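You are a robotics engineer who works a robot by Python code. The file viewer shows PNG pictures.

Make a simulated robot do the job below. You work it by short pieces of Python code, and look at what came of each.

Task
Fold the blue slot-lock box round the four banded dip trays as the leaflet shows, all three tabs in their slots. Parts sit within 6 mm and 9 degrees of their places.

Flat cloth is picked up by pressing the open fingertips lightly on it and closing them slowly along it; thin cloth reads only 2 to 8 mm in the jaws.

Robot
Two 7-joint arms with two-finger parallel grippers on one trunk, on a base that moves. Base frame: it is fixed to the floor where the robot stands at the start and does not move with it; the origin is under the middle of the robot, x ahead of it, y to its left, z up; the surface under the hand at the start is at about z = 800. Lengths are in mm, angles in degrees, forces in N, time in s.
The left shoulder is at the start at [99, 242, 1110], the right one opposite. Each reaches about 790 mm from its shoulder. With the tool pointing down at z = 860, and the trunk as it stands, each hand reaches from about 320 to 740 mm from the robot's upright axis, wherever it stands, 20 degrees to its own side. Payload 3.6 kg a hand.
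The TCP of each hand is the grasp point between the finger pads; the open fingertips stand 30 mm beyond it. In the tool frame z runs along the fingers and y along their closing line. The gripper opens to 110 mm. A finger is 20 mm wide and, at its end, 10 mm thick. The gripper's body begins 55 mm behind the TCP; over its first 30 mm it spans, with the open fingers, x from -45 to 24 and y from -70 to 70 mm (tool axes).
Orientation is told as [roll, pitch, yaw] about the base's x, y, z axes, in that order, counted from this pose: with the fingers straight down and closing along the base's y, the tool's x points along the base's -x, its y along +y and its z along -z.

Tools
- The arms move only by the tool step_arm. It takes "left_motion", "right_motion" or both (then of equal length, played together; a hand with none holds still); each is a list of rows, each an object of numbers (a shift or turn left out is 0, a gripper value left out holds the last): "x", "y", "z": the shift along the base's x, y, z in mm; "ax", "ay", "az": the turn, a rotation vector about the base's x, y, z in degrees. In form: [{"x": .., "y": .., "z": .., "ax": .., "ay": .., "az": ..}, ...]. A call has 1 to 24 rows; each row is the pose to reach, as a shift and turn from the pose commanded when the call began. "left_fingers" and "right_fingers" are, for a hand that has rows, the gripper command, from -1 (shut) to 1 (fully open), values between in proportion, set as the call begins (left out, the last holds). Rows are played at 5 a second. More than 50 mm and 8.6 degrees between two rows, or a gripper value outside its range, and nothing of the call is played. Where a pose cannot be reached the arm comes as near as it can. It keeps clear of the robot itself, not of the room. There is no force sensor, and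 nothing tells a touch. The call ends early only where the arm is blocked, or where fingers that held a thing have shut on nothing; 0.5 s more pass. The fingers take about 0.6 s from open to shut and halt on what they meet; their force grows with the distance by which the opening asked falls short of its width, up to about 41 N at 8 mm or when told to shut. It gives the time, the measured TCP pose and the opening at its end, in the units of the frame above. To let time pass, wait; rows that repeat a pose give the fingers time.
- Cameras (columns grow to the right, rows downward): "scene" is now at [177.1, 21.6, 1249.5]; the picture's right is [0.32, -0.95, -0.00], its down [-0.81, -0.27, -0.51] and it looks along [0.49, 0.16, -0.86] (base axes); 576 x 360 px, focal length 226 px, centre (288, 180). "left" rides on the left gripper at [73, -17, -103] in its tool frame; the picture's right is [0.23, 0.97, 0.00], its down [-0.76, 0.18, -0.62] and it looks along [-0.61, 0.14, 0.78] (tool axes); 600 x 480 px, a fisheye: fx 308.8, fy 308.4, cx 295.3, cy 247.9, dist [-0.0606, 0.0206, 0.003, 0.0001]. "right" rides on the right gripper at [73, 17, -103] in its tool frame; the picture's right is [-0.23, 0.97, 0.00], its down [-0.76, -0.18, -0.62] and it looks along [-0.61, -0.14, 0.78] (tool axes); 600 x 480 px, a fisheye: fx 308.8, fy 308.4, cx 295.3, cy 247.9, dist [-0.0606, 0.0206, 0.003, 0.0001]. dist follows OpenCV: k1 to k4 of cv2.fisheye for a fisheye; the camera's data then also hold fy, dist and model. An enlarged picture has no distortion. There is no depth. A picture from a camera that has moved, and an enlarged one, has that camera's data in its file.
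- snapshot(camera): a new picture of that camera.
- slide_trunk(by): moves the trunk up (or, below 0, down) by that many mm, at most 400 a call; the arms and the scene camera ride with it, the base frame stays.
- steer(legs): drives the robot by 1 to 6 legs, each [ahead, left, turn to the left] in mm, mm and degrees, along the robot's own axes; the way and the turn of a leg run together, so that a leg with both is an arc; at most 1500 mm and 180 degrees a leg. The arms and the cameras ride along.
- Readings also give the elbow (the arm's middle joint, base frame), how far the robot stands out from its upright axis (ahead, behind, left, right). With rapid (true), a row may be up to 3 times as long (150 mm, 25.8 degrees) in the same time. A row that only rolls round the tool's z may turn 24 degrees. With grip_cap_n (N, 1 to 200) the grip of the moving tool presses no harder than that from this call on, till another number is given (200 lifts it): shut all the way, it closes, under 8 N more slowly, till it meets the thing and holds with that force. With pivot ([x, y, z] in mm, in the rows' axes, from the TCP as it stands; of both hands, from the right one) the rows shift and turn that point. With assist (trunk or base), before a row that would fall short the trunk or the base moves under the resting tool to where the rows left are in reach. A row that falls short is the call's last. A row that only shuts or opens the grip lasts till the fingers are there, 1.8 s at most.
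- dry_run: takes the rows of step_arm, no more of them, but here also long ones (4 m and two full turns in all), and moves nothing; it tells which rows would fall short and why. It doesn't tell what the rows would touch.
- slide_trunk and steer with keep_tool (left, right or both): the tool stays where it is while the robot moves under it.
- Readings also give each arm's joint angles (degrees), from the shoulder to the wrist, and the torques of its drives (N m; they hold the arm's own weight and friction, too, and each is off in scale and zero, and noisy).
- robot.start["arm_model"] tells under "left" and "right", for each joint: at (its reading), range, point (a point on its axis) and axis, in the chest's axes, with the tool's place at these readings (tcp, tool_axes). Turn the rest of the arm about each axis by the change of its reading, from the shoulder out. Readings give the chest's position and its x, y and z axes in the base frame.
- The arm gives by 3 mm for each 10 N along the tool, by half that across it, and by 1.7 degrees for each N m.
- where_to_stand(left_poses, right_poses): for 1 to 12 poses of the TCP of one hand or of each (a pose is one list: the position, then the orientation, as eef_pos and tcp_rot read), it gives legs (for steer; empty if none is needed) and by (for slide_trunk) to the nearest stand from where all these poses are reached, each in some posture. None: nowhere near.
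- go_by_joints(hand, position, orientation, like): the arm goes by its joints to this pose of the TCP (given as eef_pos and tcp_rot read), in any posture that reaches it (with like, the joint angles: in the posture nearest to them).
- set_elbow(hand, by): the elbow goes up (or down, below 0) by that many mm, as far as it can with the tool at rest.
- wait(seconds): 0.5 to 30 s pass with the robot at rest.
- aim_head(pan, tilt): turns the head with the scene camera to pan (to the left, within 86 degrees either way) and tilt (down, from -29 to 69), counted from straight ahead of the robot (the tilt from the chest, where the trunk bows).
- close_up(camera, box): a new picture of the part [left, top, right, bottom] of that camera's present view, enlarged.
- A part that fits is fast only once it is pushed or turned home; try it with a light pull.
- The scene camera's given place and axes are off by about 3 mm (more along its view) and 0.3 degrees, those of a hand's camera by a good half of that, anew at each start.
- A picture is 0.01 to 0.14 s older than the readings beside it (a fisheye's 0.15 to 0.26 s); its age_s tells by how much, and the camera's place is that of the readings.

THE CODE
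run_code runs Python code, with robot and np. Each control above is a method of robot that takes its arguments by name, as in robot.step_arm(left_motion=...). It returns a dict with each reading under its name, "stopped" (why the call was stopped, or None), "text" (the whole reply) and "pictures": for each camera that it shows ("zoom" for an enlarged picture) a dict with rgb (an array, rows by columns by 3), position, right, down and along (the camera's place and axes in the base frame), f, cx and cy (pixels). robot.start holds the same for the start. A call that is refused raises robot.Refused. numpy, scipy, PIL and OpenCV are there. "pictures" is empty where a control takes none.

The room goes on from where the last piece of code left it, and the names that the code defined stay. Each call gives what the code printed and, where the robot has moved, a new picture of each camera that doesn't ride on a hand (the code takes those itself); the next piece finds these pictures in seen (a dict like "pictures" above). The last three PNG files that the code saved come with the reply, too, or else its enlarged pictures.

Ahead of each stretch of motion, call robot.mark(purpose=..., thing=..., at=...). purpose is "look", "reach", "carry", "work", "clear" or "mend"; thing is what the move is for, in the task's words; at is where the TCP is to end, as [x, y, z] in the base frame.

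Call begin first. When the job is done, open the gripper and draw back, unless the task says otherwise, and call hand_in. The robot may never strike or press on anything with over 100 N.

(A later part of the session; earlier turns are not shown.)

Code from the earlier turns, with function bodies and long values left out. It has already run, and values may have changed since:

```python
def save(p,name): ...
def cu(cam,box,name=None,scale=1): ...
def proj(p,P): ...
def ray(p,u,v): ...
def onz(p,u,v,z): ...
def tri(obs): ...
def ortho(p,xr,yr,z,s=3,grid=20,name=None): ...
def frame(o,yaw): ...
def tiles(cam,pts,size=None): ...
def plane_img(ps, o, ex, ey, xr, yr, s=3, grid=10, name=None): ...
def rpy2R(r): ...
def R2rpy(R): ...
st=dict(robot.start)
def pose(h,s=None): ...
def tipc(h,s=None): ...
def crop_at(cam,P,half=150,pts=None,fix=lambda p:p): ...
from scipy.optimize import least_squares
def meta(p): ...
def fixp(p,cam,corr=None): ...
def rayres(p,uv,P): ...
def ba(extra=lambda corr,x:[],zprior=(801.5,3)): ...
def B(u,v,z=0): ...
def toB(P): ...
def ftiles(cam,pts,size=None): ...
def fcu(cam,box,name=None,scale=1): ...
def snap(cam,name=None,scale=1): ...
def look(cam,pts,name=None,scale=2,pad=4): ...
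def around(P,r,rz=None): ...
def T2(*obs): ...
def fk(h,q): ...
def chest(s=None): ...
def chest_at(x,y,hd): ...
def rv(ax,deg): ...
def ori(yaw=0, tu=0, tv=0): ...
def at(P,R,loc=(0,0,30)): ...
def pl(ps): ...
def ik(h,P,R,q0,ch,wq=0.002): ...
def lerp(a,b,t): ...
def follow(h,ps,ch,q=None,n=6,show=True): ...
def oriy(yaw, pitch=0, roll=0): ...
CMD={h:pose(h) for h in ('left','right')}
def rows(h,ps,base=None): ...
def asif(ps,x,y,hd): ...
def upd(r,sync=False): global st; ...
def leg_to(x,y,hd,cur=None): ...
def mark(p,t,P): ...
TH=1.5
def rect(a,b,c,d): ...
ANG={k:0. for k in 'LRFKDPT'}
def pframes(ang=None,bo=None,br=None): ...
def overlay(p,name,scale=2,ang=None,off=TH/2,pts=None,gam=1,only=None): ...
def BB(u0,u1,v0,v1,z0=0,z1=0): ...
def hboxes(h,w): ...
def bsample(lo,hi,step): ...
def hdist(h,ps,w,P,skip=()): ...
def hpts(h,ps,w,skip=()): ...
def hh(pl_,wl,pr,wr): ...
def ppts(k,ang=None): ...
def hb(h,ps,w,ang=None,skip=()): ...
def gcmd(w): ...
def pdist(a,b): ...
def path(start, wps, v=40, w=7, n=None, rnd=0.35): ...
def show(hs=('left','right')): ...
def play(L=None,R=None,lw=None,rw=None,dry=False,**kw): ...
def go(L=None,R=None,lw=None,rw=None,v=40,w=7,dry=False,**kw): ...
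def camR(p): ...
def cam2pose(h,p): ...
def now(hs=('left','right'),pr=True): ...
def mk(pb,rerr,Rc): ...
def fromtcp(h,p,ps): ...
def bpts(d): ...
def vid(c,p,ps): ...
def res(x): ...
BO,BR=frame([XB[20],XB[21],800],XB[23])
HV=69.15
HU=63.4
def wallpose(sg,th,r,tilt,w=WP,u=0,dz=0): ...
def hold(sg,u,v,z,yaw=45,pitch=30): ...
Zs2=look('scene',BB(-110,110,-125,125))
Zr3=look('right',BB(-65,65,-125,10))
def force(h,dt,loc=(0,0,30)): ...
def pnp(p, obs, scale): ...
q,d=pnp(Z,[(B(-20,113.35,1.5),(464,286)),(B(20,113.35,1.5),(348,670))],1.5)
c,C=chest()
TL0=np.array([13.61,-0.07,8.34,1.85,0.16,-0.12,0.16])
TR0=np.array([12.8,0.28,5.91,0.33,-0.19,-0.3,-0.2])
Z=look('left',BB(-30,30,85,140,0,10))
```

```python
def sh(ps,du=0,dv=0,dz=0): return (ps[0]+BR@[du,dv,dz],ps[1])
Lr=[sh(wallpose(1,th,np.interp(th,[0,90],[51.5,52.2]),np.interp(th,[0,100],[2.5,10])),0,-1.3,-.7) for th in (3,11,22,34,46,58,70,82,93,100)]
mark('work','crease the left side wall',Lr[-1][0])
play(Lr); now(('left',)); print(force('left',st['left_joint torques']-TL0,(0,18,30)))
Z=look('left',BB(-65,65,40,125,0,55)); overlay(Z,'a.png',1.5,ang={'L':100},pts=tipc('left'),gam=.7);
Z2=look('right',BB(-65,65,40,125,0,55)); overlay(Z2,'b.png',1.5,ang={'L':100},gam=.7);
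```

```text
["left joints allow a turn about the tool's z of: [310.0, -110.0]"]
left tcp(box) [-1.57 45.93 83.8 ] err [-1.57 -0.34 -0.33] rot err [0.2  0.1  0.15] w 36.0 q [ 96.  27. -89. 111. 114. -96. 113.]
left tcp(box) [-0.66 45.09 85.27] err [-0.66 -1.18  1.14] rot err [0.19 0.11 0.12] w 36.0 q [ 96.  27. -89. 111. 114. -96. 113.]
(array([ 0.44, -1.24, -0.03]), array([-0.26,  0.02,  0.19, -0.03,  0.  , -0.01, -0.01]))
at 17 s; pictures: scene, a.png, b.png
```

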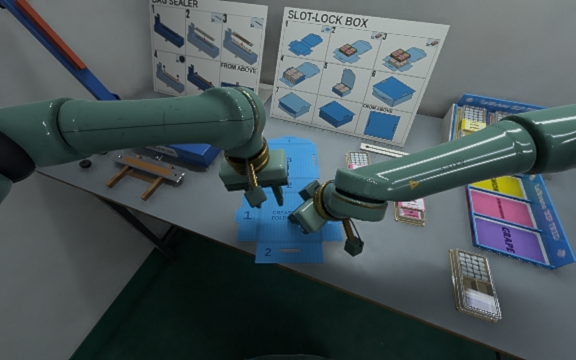

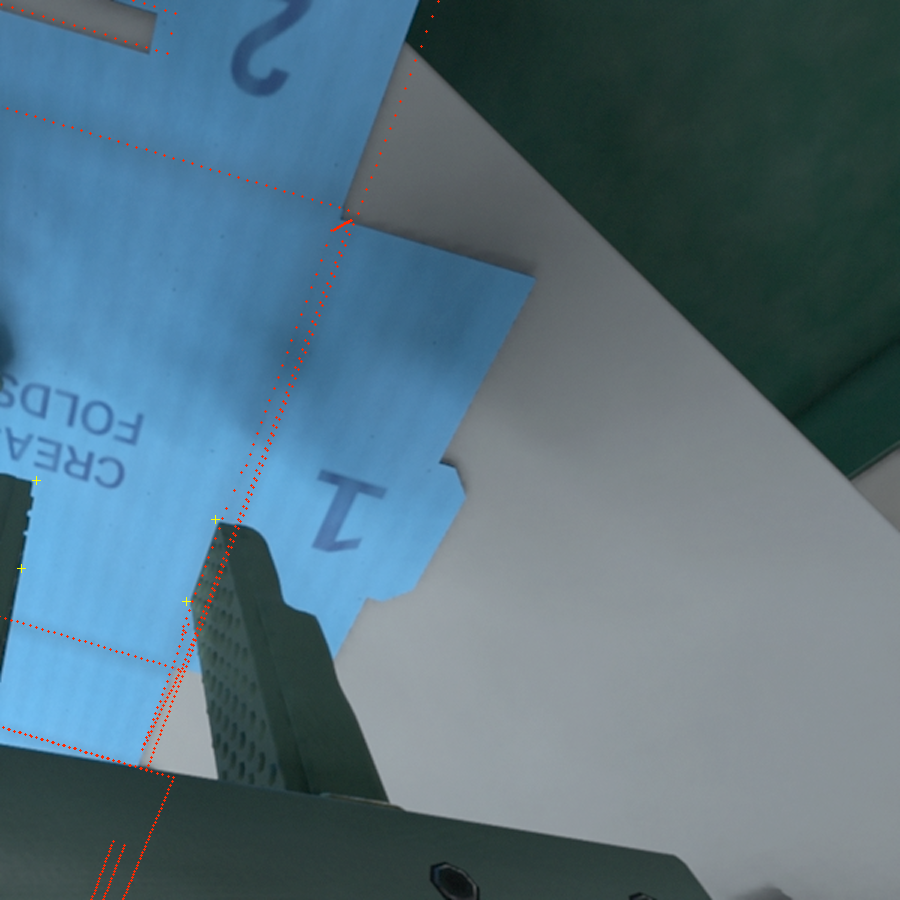

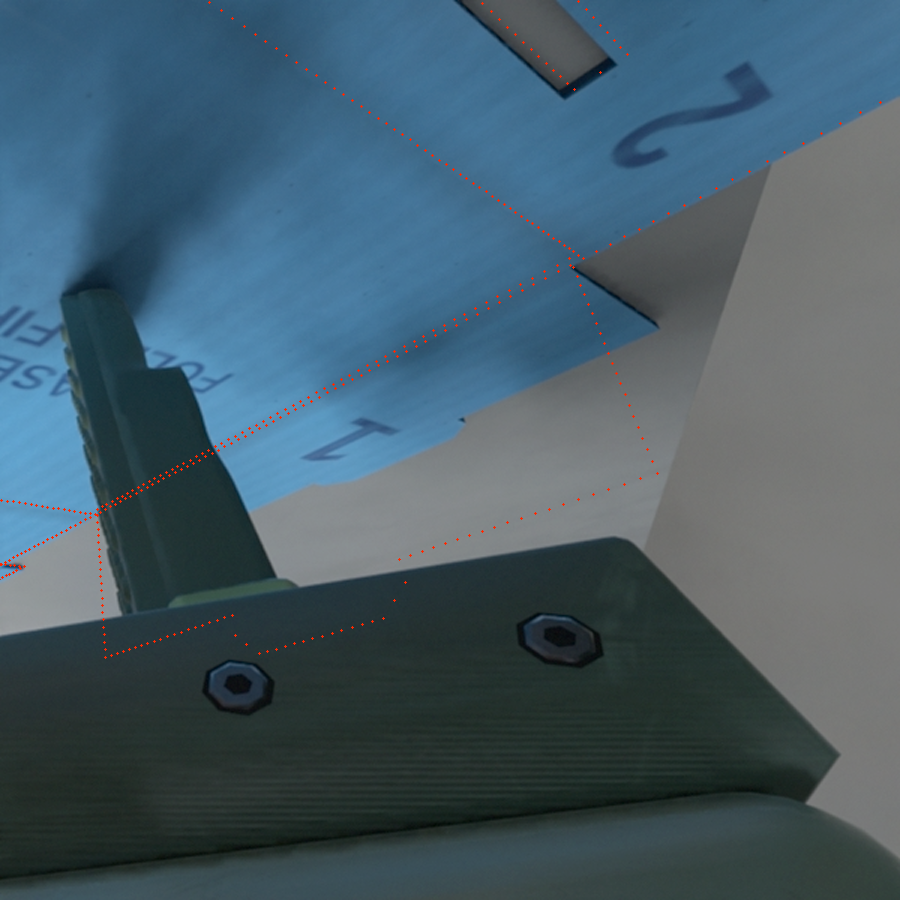

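```python
Z2=look('right',BB(-65,25,65,125,0,10)); overlay(Z2,'b.png',2,gam=.7)
Zs2=look('scene',BB(-110,70,-20,125)); overlay(Zs2,'a.png',gam=.7);
```

```text
at 17 s; pictures: b.png, a.png
```

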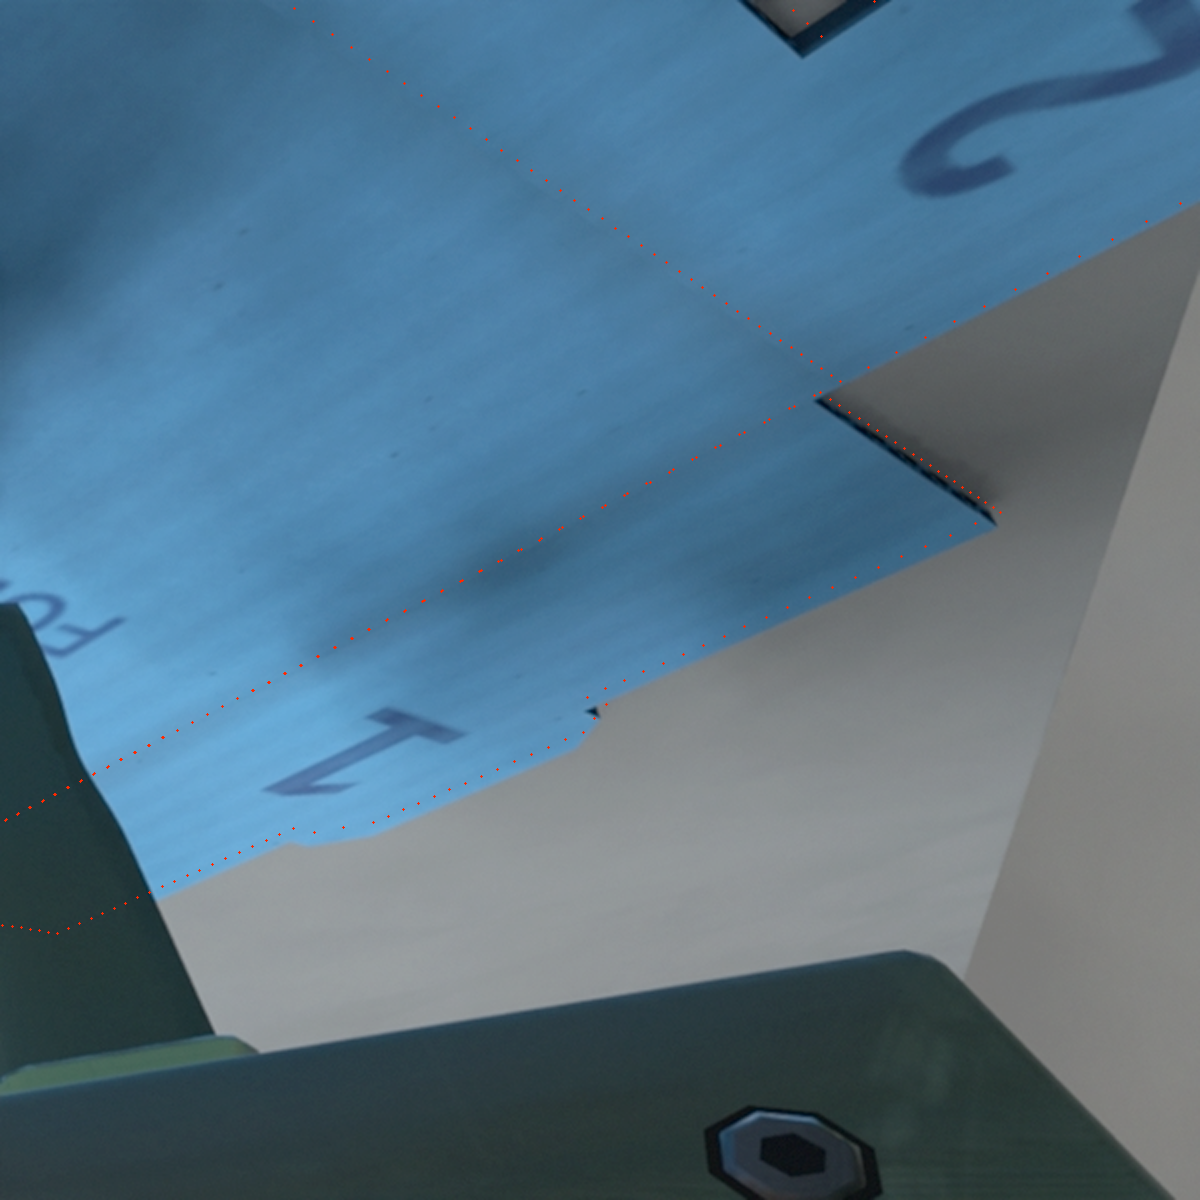

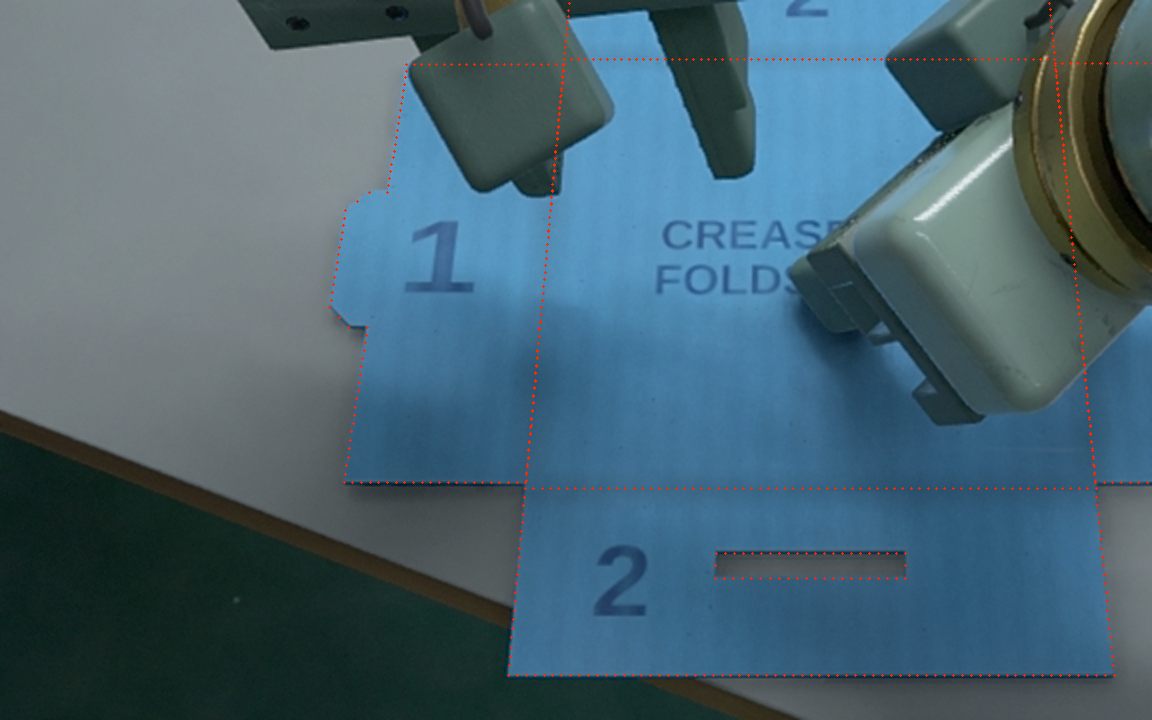

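```python
e0=onz(Zs2,0,205,800); e1=onz(Zs2,255,303.5,800); print(toB(e0),toB(e1),e0,e1)
TE=e1; TN=np.cross(e0-e1,[0,0,1]); TN/=np.linalg.norm(TN); print(TN)
def hboxes(h,w):
    s=-1 if h=='left' else 1; a=w/2; yb=max(62,a+17)
    return {'f+':([-10,a,8],[10,a+10,30]),'f-':([-10,-a-10,8],[10,-a,30]),'F+':([-10,a,-55],[10,a+14.5,8]),'F-':([-10,-a-14.5,-55],[10,-a,8]),
     'body':([-26,-yb,-85],[24,yb,-55]),'up':([-28,-65,-102],[28,65,-75]),'box':([-72,-24,-130],[-26,24,-75]),'wrist':([-42,-42,-150],[42,42,-100]),'w2':([-50,-50,-245],[50,50,-150]),'cam':([56,s*19-22,-140],[104,s*19+22,-90])}
def tclear(h,ps,w,skip=()):
    P=hpts(h,ps,w,skip); d=np.stack([-(P-TE)@TN,P[:,2]-800],1)
    return round(float((np.linalg.norm(np.maximum(d,0),axis=1)+np.minimum(d.max(1),0)).min()),1)
def pushed(h,ps,w,k,a0,ang=None):
    a=a0
    while a<175 and hdist(h,ps,w,ppts(k,{**(ang or {}),k:a}))[0]<TH/2: a+=1
    return a
def simulate(h,tr,w,k,other=None,a=0,ang=None,sub=4):
    cur=CMD[h]
    for ps in tr:
        for t in np.arange(1,sub+1)/sub: a=pushed(h,lerp(cur,ps,t),w,k,a,ang)
        cur=ps; A={**(ang or {}),k:a}
        o_='' if other is None else (hh(ps,w,*other) if h=='left' else hh(*other,ps,w))
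        print(toB(ps[0]).round(),k,a,'table',tclear(h,ps,w),hb(h,ps,w,A),o_)
RF=oriy(-70,40)
def fpose(u,z,v=62,R=RF): return at(B(u,v,z),R,(-10,10,30))
def farc(th,r=34,v=58): t=np.radians(th); return fpose(-HU-r*np.cos(t),TH/2+r*np.sin(t),v)
app=path(CMD['left'],[fpose(-102,95,35),fpose(-100.5,78,-5),fpose(-99,-13)]if 0 else [fpose(-104,35,95),fpose(-101,-6,78),fpose(-99,-13,62)])
fold=[fpose(-99,-6,61),fpose(-98.5,3,59)]+[farc(t) for t in (22,40,58,76,92,104,110)]
simulate('left',app+fold,0,'F',(CMD['right'],40))
play(app+fold,dry=True)
```

```text
[-42.05 202.73   0.  ] [-91.77  70.5    0.  ] [235.95 618.59 800.  ] [246.65 477.73 800.  ]
[ 1.    0.08 -0.  ]
[-5. 49. 83.] F 0 table 51.2 {} ((5.3, 'body'), 'box')
[-15.  55.  80.] F 0 table 47.9 {} ((9.5, 'body'), 'box')
[-25.  61.  77.] F 0 table 44.8 {} ((18.4, 'body'), 'box')
[-36.  67.  75.] F 0 table 41.8 {} ((32.1, 'body'), 'wrist')
[-46.  73.  72.] F 0 table 38.9 {} ((35.9, 'body'), 'up')
[-56.  79.  69.] F 0 table 36.2 {} ((42.8, 'body'), 'up')
[-66.  84.  67.] F 0 table 33.7 {} ((57.4, 'body'), 'up')
[-76.  90.  64.] F 0 table 31.3 {} ((72.5, 'F-'), 'body')
[-87.  96.  61.] F 0 table 29.1 {} ((82.5, 'f-'), 'body')
[-97. 102.  58.] F 0 table 27.5 {} ((91.6, 'f-'), 'body')
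[-107.  108.   56.] F 0 table 29.1 {} ((101.5, 'f-'), 'body')
[-117.  114.   53.] F 0 table 33.9 {} ((110.0, 'f+'), 'body')
[-121.  107.   29.] F 0 table 19.3 {} ((114.0, 'box'), 'up')
[-119.   95.    8.] F 0 table 9.0 {'F': (6.5, 'f+')} ((98.9, 'box'), 'up')
[-118.   84.    4.] F 0 table 3.8 {'F': (1.3, 'f+')} ((87.9, 'box'), 'up')
[-118.   83.   11.] F 10 table 3.4 {'F': (1.3, 'f+')} ((87.3, 'box'), 'up')
[-117.   81.   20.] F 23 table 3.8 {'F': (0.9, 'f+')} ((86.6, 'box'), 'up')
[-114.   80.   30.] F 39 table 7.9 {'F': (1.3, 'f+')} ((86.9, 'box'), 'up')
[-108.   80.   39.] F 50 table 10.3 {'F': (1.1, 'f+')} ((86.8, 'f+'), 'body')
[-100.   80.   46.] F 63 table 16.7 {'F': (0.9, 'f+')} ((80.5, 'f+'), 'body')
[-90.  80.  50.] F 77 table 20.9 {'F': (0.8, 'f+')} ((75.3, 'f+'), 'body')
[-81.  80.  51.] F 93 table 21.9 {'F': (1.0, 'f+')} ((71.7, 'f+'), 'F+')
[-74.  80.  50.] F 105 table 20.9 {'F': (0.9, 'f+')} ((67.7, 'f+'), 'F+')
[-70.  80.  49.] F 112 table 19.8 {'F': (1.3, 'f+')} ((65.9, 'f+'), 'F+')
24 rows; left hand would fall short: row 10, 11, 12, 13, 18, 19 (row 10: joint 4 at its end (1 is at the shoulder); short by 11.0 mm and 5.0 degrees; another posture of the arm reaches the last pose; with assist the robot looks for a place from which the rows are in reach)
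at 17 s; pictures: scene
```

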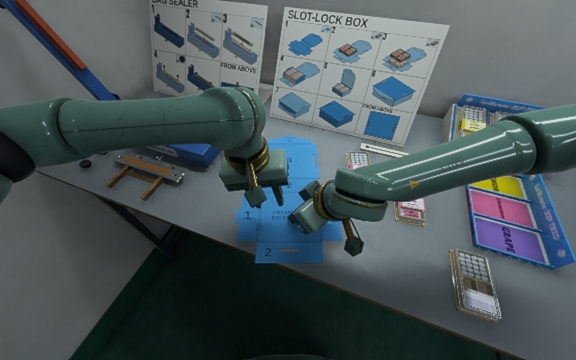

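```python
def fpose(u,z,v=62,yaw=-84): return at(B(u,v,z),oriy(yaw,40),(-10,10,30))
def farc(th,r=34,v=56): t=np.radians(th); return fpose(-HU-r*np.cos(t),TH/2+r*np.sin(t),v,np.interp(th,[40,110],[-84,-66]))
app=path(CMD['left'],[fpose(-92,22,98),fpose(-100.5,-6,80),fpose(-99,-13,62)],w=8)
fold=[fpose(-99,-6,61),fpose(-98.5,3,58)]+[farc(t) for t in (22,40,58,76,92,104,110)]
simulate('left',(app+fold),0,'F',(CMD['right'],40))
play(app+fold,dry=True)
```

```text
[-4. 49. 82.] F 0 table 50.6 {} ((5.4, 'body'), 'box')
[-13.  56.  79.] F 0 table 46.3 {} ((10.4, 'body'), 'box')
[-21.  62.  75.] F 0 table 42.2 {} ((18.6, 'body'), 'box')
[-30.  69.  71.] F 0 table 38.1 {} ((34.9, 'body'), 'wrist')
[-39.  75.  67.] F 0 table 34.2 {} ((39.4, 'body'), 'up')
[-47.  81.  64.] F 0 table 30.5 {} ((46.5, 'body'), 'up')
[-56.  88.  60.] F 0 table 26.9 {} ((60.8, 'body'), 'up')
[-64.  94.  56.] F 0 table 23.5 {} ((76.0, 'F-'), 'body')
[-73. 100.  52.] F 0 table 20.2 {} ((85.0, 'box'), 'up')
[-82. 107.  49.] F 0 table 17.1 {} ((94.3, 'box'), 'up')
[-90. 113.  45.] F 0 table 14.1 {} ((105.3, 'f+'), 'F+')
[-99. 119.  41.] F 0 table 15.3 {} ((113.0, 'f+'), 'body')
[-109.  115.   25.] F 0 table 13.5 {} ((111.5, 'box'), 'up')
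[-113.   99.    8.] F 0 table 8.6 {'F': (8.5, 'f+')} ((95.0, 'box'), 'up')
[-112.   88.    4.] F 0 table 3.8 {'F': (2.7, 'f+')} ((83.8, 'box'), 'up')
[-112.   87.   11.] F 7 table 3.4 {'F': (0.9, 'f+')} ((83.3, 'box'), 'up')
[-111.   84.   20.] F 25 table 3.6 {'F': (0.8, 'f+')} ((81.8, 'box'), 'up')
[-108.   82.   30.] F 42 table 4.8 {'F': (0.8, 'f+')} ((81.5, 'box'), 'up')
[-102.   82.   39.] F 54 table 9.7 {'F': (1.2, 'f+')} ((83.1, 'box'), 'up')
[-96.  81.  46.] F 65 table 16.7 {'F': (1.2, 'f+')} ((79.1, 'f+'), 'body')
[-88.  79.  50.] F 78 table 20.9 {'F': (1.2, 'f+')} ((74.3, 'f+'), 'body')
[-81.  78.  51.] F 93 table 21.9 {'F': (0.9, 'f+')} ((70.2, 'f+'), 'F+')
[-75.  77.  50.] F 105 table 20.9 {'F': (1.0, 'f+')} ((66.0, 'f+'), 'F+')
[-72.  77.  49.] F 111 table 19.8 {'F': (1.0, 'f+')} ((64.1, 'f+'), 'F+')
24 rows; every row is in reach
at 17 s; pictures: scene
```

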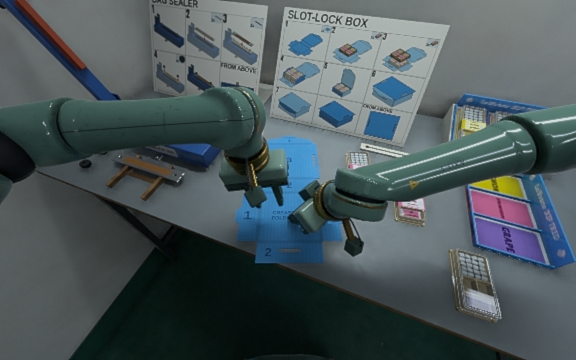

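```python
app=path(CMD['left'],[fpose(-92,22,98),fpose(-101,-8,80),fpose(-100,-16,60)],w=8)
fold=[fpose(-100,-8,60),fpose(-99.5,3,60)]+[farc(t,v=60) for t in (22,40,58,76,92,104,110)]
mark('reach','front wall of the box',app[-1][0])
play(app,lw=2)
Z=look('left',BB(-115,-80,40,90,-15,5)); overlay(Z,'a.png',1.5,pts=tipc('left'),gam=.6)
Z2=look('right',BB(-115,-60,40,90,-15,5)); overlay(Z2,'b.png',1.5,pts=tipc('left'),gam=.6);
```

```text
["left joints allow a turn about the tool's z of: [240.0, -170.0]"]
left tcp(box) [-112.01   86.62    1.8 ] err [0.75 0.86 1.25] rot err [-0.08 -0.24 -0.06] w 0.3 q [ 60.  56. -82. 136.  73. -56.   8.]
at 21 s; pictures: scene, a.png, b.png
```

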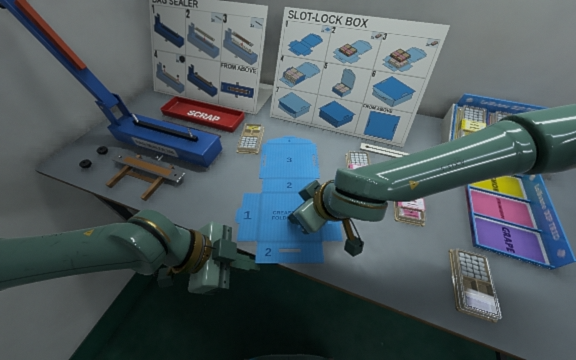

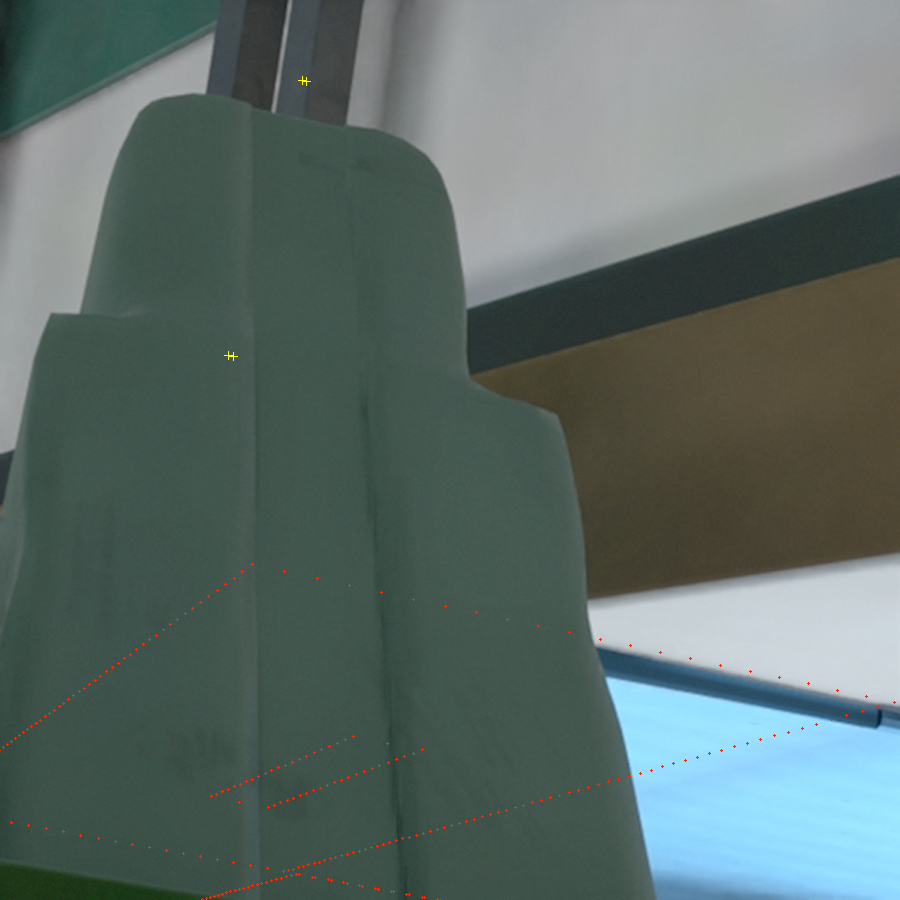

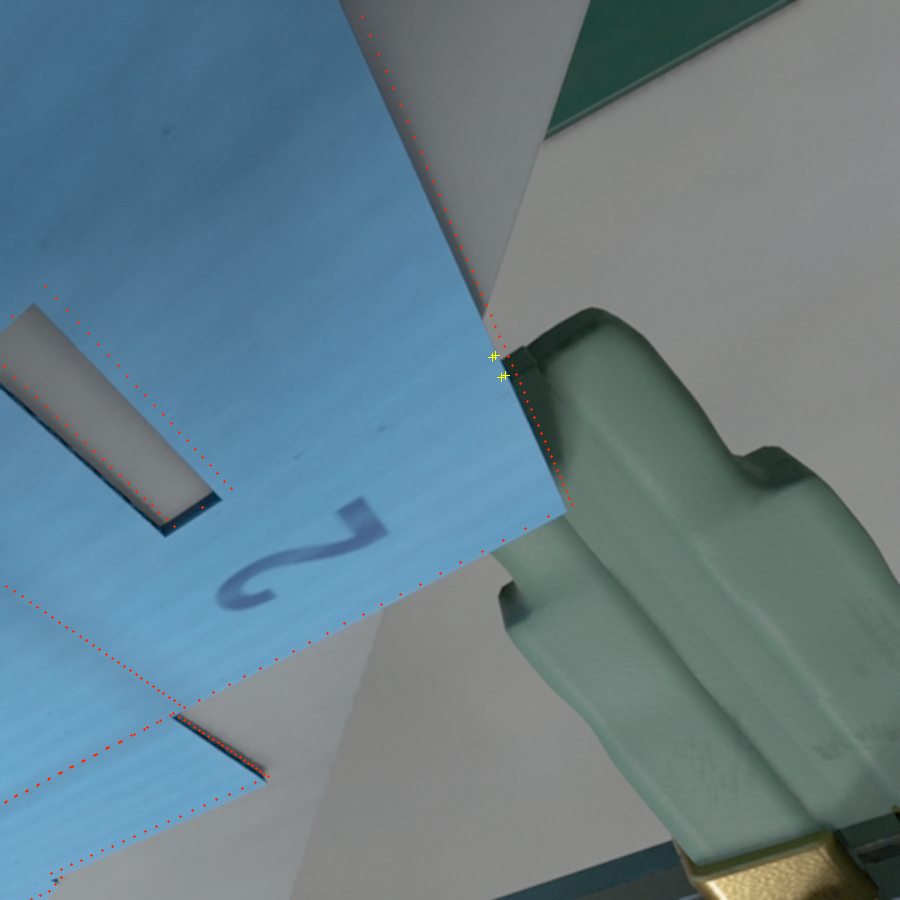

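```python
mark('work','crease the front wall',fold[-1][0])
play(fold); TF=np.array(st['left_joint torques'])
Z=look('left',BB(-100,-20,-70,70,0,45)); overlay(Z,'a.png',1.5,ang={'F':108},gam=.6)
Z2=look('right',BB(-100,-20,-70,70,0,45)); overlay(Z2,'b.png',1.5,ang={'F':108},gam=.6);
```

```text
["left joints allow a turn about the tool's z of: [270.0, -140.0]"]
left tcp(box) [-72.69  80.34  48.1 ] err [-0.82 -0.21 -1.15] rot err [-0.    0.25 -0.45] w 0.3 q [ 64.  53. -77. 140.  67. -67.  38.]
at 23 s; pictures: scene, a.png, b.png
```

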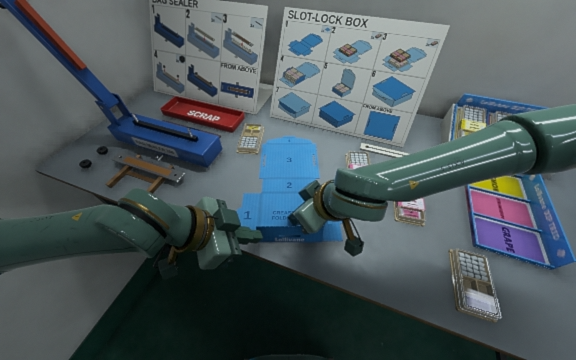

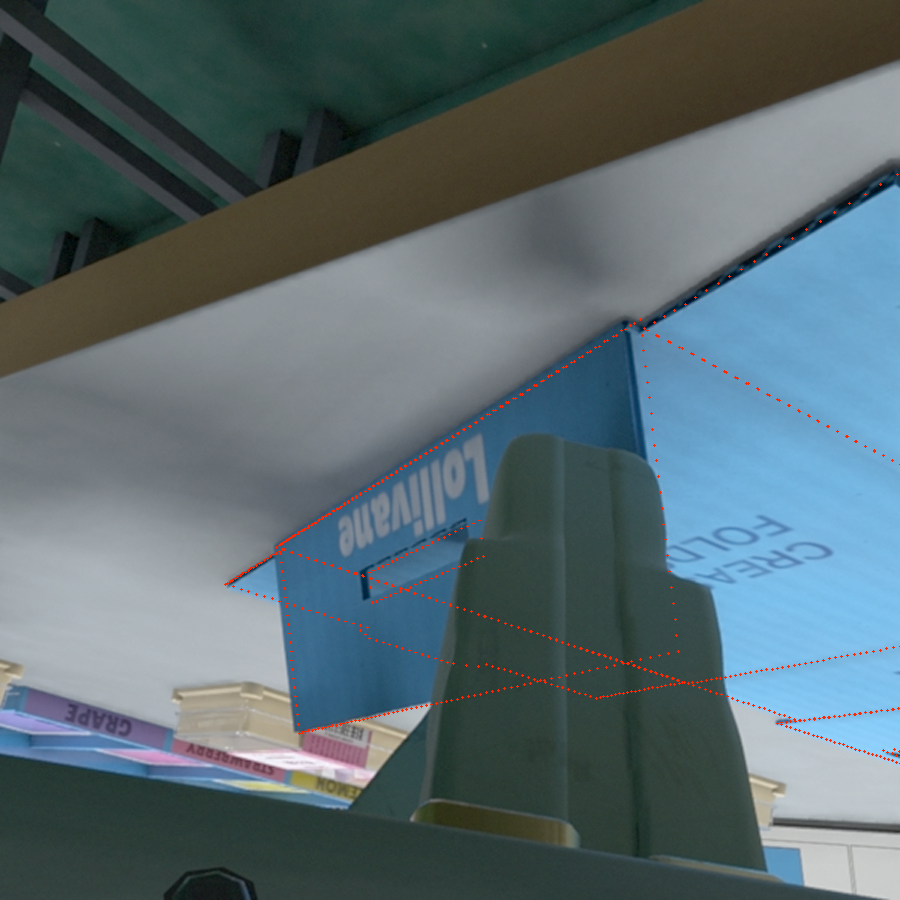

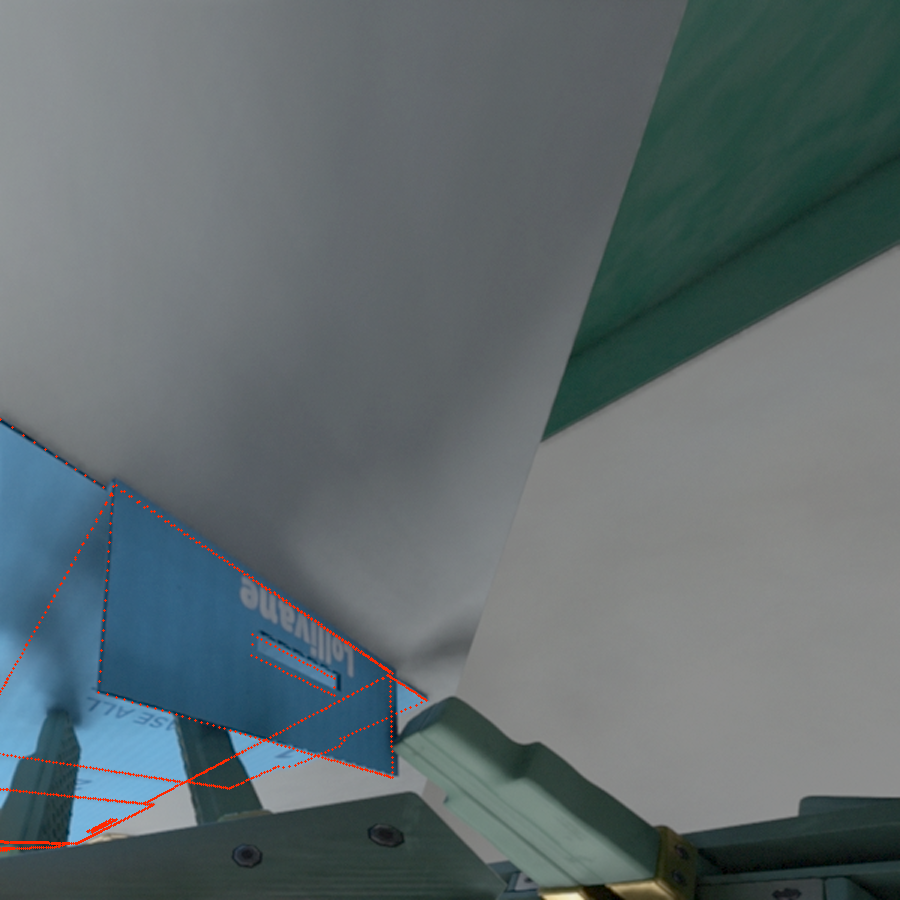

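```python
tr=[farc(t,v=60) for t in (102,88,72,60)]
mark('work','crease the front wall',tr[-1][0])
play(tr)
Z=look('left',BB(-100,-40,-70,70,0,45)); overlay(Z,'a.png',1.5,ang={'F':60},gam=.6)
Z2=look('right',BB(-90,-40,-70,70,0,35)); overlay(Z2,'b.png',1.5,ang={'F':60},gam=.6);
```

```text
["left joints allow a turn about the tool's z of: [240.0, -150.0]"]
left tcp(box) [-95.46  84.98  46.3 ] err [-0.04  0.48 -0.45] rot err [-0.08 -0.09 -0.03] w 0.3 q [ 65.  56. -79. 140.  76. -61.  19.]
at 24 s; pictures: scene, a.png, b.png
```

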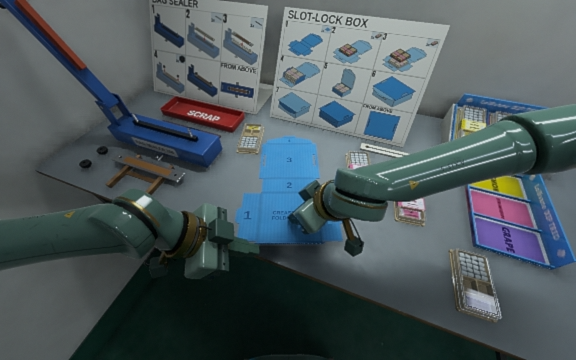

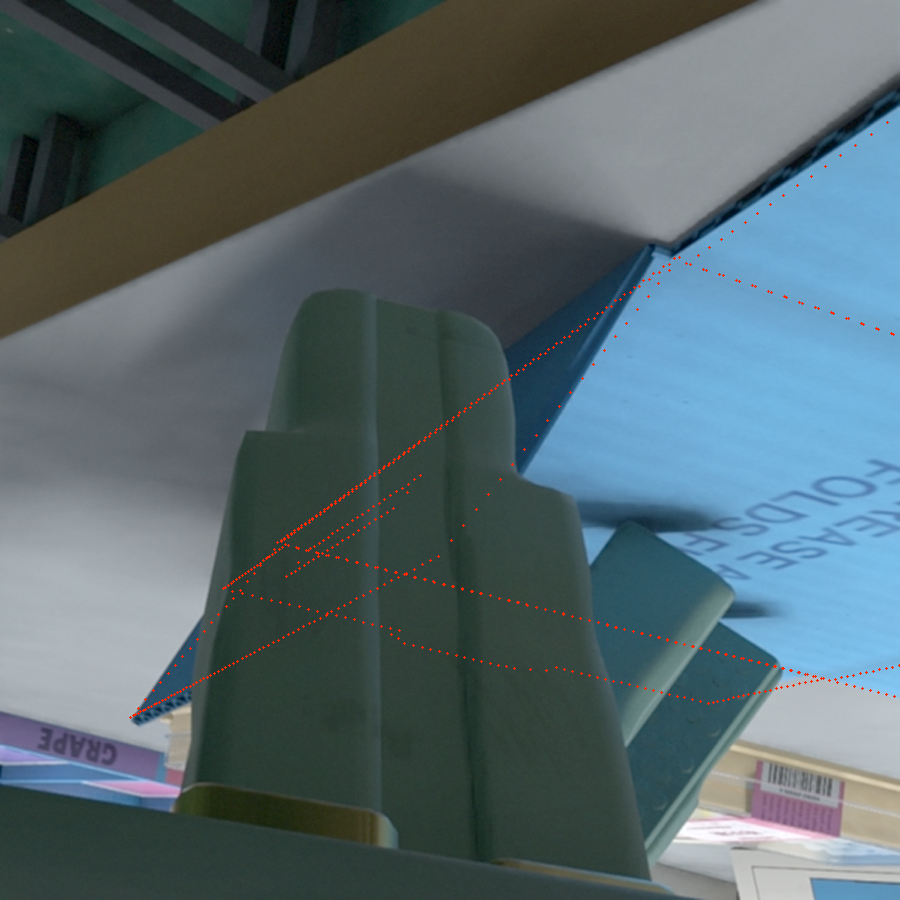

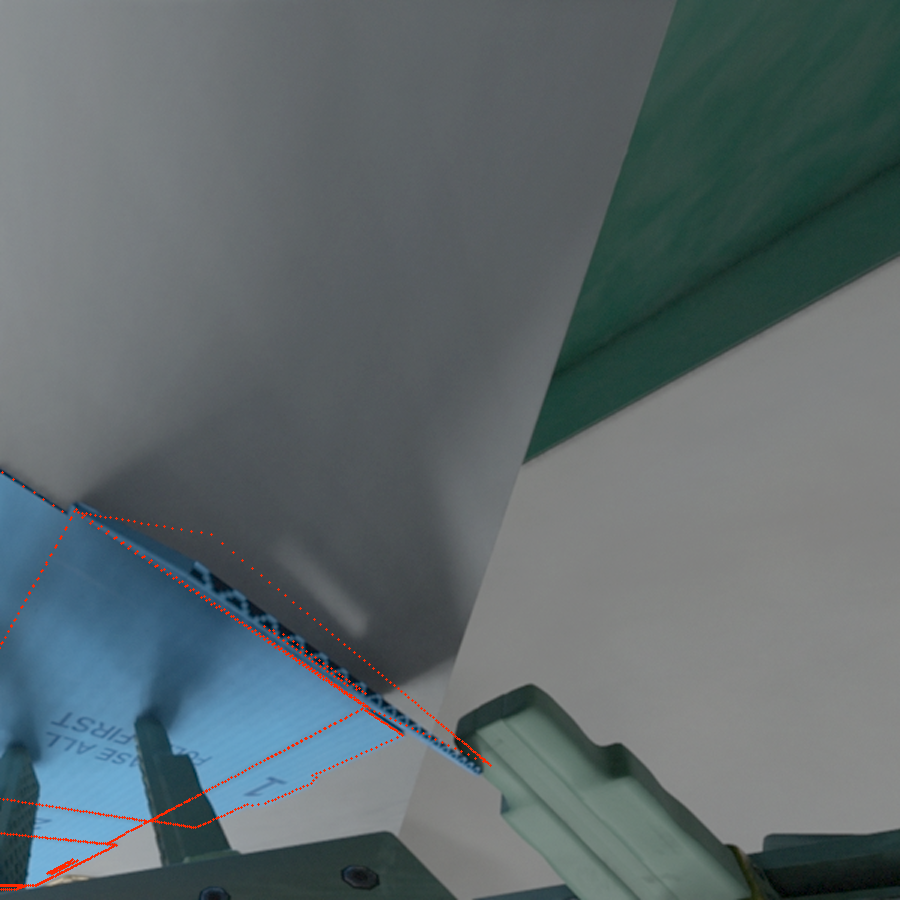

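```python
tr=[farc(50,35,60),fpose(-95,17,60),fpose(-101,6,60),fpose(-102,0,60)]
mark('work','crease the front wall',tr[-1][0])
play(tr)
Z=look('left',BB(-110,-60,-70,70,0,40)); overlay(Z,'a.png',1.5,ang={'F':40},gam=.6)
Z2=look('scene',BB(-110,-60,-70,70,0,35)); overlay(Z2,'b.png',2,ang={'F':40},gam=.6);
```

```text
["left joints allow a turn about the tool's z of: [240.0, -160.0]"]
left tcp(box) [-115.08   87.38   15.2 ] err [-0.32  1.63 -1.35] rot err [-0.29 -0.11  0.01] w 0.3 q [ 61.  56. -81. 138.  74. -58.  10.]
at 26 s; pictures: scene, a.png, b.png
```

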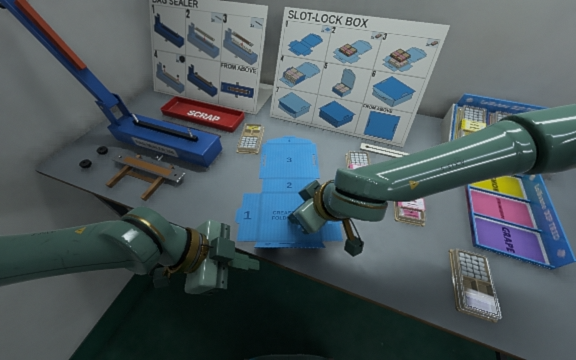

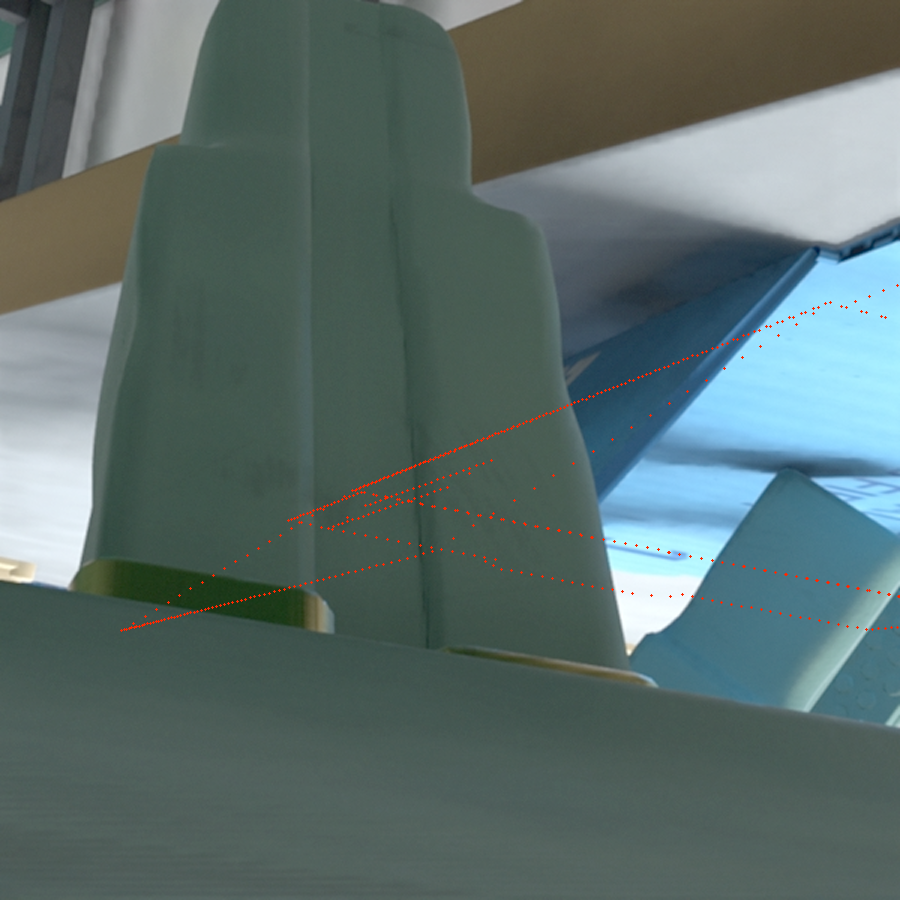

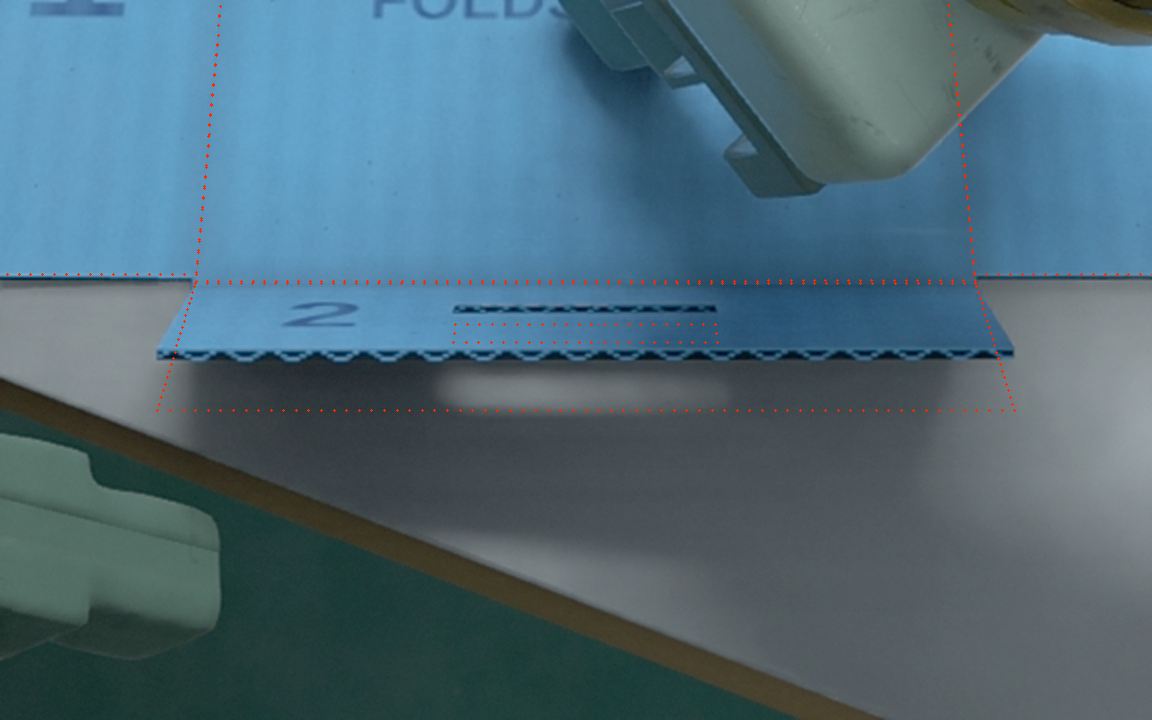

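```python
def ppt(k,a,b,off=TH/2,ang=None):
    F=pframes(ang)[k]; return F[0]+F[1]@[a,b,off]
def angle_of(k,obs,a0=60,ang=None):
    # obs: (picture, scale, (a,b,off), (u,v))
    f=lambda a:np.concatenate([rayres(p,np.array(q)/s,ppt(k,*pt,ang={**(ang or {}),k:a[0]})) for p,s,pt,q in obs])
    s=least_squares(f,[a0]); return round(s.x[0],1),round(float(abs(s.fun).max()),1)
print(angle_of('F',[(Z2,2,(44.6,HV,.75),(1014,350)),(Z2,2,(44.6,-HV,.75),(157,351))]))
```

```text
(np.float64(52.8), 0.3)
at 26 s; pictures: none, as the robot has not moved
```

```python
ANG['F']=53
HRa=hold(-1,0,-28,1.5)
for a in (120,130,140,150,160,170): print(a,hb('right',HRa,40,{'F':a,'L':a}))
for yaw,pt in ((45,15),(70,20)):
    H=hold(-1,0,-28,1.5,yaw,pt); print(yaw,pt,[hb('right',H,40,{'F':a}).get('F') for a in (130,145,160)])
H=hold(-1,28,-25,1.5,45,30); print([hb('right',H,50,{'F':a,'L':a}) for a in (130,145,160,175)])
```

```text
120 {'base': (0.8, 'f-'), 'F': (1.2, 'F+')}
130 {'base': (0.8, 'f-'), 'F': (-2.0, 'F+')}
140 {'base': (0.8, 'f-'), 'F': (-4.1, 'F+')}
150 {'base': (0.8, 'f-'), 'F': (-1.6, 'F+')}
160 {'base': (0.8, 'f-'), 'L': (14.4, 'f+'), 'F': (-3.7, 'f+')}
170 {'base': (0.8, 'f-'), 'L': (9.9, 'f+'), 'F': (-2.7, 'f+')}
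45 15 [(3.9, 'F+'), (-0.9, 'F+'), (-1.5, 'f+')]
70 20 [(-1.0, 'F+'), (-2.8, 'F+'), (-4.7, 'f+')]
[{'base': (0.9, 'f+'), 'K': (7.3, 'f-')}, {'base': (0.9, 'f+'), 'K': (7.3, 'f-')}, {'base': (0.9, 'f+'), 'L': (8.4, 'f+'), 'F': (14.5, 'F+'), 'K': (7.3, 'f-')}, {'base': (0.9, 'f+'), 'L': (6.5, 'f+'), 'K': (7.3, 'f-')}]
at 26 s; pictures: none, as the robot has not moved
```

```python
def touch(k,a,r,b,R,w=0,ang=None,gap=0,side=-1,ys=None):
    # fingertip end placed against the outer (side=-1) or inner face of panel k; (r,b) = place of the fingertip centre over the panel
    o_,F=pframes({**(ang or {}),k:a})[k]; n=F[:,2]*side
    ys=ys or (-w/2-9.3,w/2+9.3); c=np.array([0,np.mean(ys),30])
    C=(np.array([[x_,y_,29.6] for x_ in (-9.7,9.7) for y_ in ys])-c)@R.T
    return at(o_+F@[r,b,0]+n*(TH/2+gap-(C@n).min()),R,c)
Rr=[hold(-1,0,-28,1),hold(-1,6,-28,7),hold(-1,22,-28,7),hold(-1,28,-28,2),hold(-1,28,-28,-4)]
fold=[fpose(-99.5,5,60),farc(25,v=60),farc(45,v=60),farc(64,v=60)]+[touch('F',a,r,b,oriy(y,40)) for a,r,b,y in ((85,28,-62,-78),(105,30,-52,-74),(122,32,-44,-72),(134,33,-40,-72),(140,33,-40,-72))]
simulate('left',fold,0,'F',(Rr[-1],40),a=53)
play(fold,Rr,dry=True)
```

```text
[-112.   86.   22.] F 53 table 6.1 {'F': (14.5, 'F+')} ((96.8, 'box'), 'up')
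[-107.   86.   32.] F 53 table 5.9 {'F': (6.4, 'F+')} ((95.6, 'box'), 'up')
[-101.   85.   41.] F 55 table 11.9 {'F': (0.9, 'f+')} ((95.0, 'box'), 'up')
[-94.  84.  48.] F 69 table 18.5 {'F': (0.9, 'f+')} ((89.4, 'f+'), 'body')
[-82.  81.  51.] F 86 table 21.2 {'F': (0.9, 'f+')} ((80.8, 'f+'), 'body')
[-70.  71.  55.] F 107 table 25.8 {'F': (1.4, 'f+')} ((67.0, 'f+'), 'body')
[-60.  62.  56.] F 124 table 26.4 {'F': (1.1, 'f+')} ((58.3, 'f+'), 'body')
[-53.  58.  54.] F 135 table 24.7 {'F': (1.0, 'f+')} ((54.8, 'f-'), 'body')
[-50.  58.  52.] F 141 table 22.8 {'F': (0.9, 'f+')} ((53.3, 'f+'), 'F+')
9 rows; every row is in reach
at 26 s; pictures: scene
```

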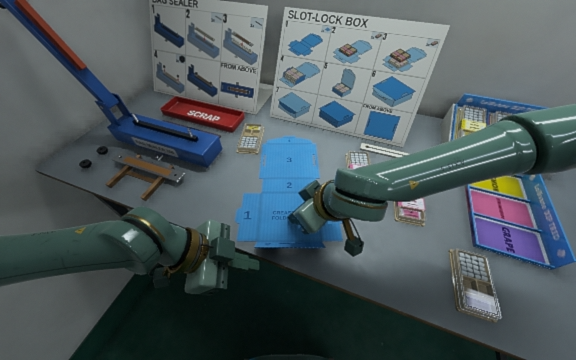

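```python
fold=[fpose(-101,2,60),fpose(-99.5,5,60),farc(18,v=60),farc(29,v=60),farc(42,v=60)]+fold[3:]
mark('work','crease the front wall',fold[-1][0])
play(fold,Rr)
Z=look('left',BB(-70,-20,-70,70,0,40)); overlay(Z,'a.png',1.5,ang={'F':140},gam=.6)
Z2=look('scene',BB(-70,-10,-75,75,0,35)); overlay(Z2,'b.png',2,ang={'F':140},gam=.6,off=-.75);
```

```text
["left joints allow a turn about the tool's z of: [270.0, -140.0]", "right joints allow a turn about the tool's z of: [340.0, -90.0]"]
left tcp(box) [-51.96  59.23  54.1 ] err [-1.81  0.89  1.92] rot err [-0.07  0.22 -0.15] w 0.3 q [ 68.  48. -77. 133.  75. -66.  29.]
right tcp(box) [ 22.47 -32.32  32.4 ] err [-1.05  0.16  5.42] rot err [ 0.28 -0.28  0.05] w 40.1 q [ 103.   30. -113.  120. -146.   61. -135.]
at 28 s; pictures: scene, a.png, b.png
```

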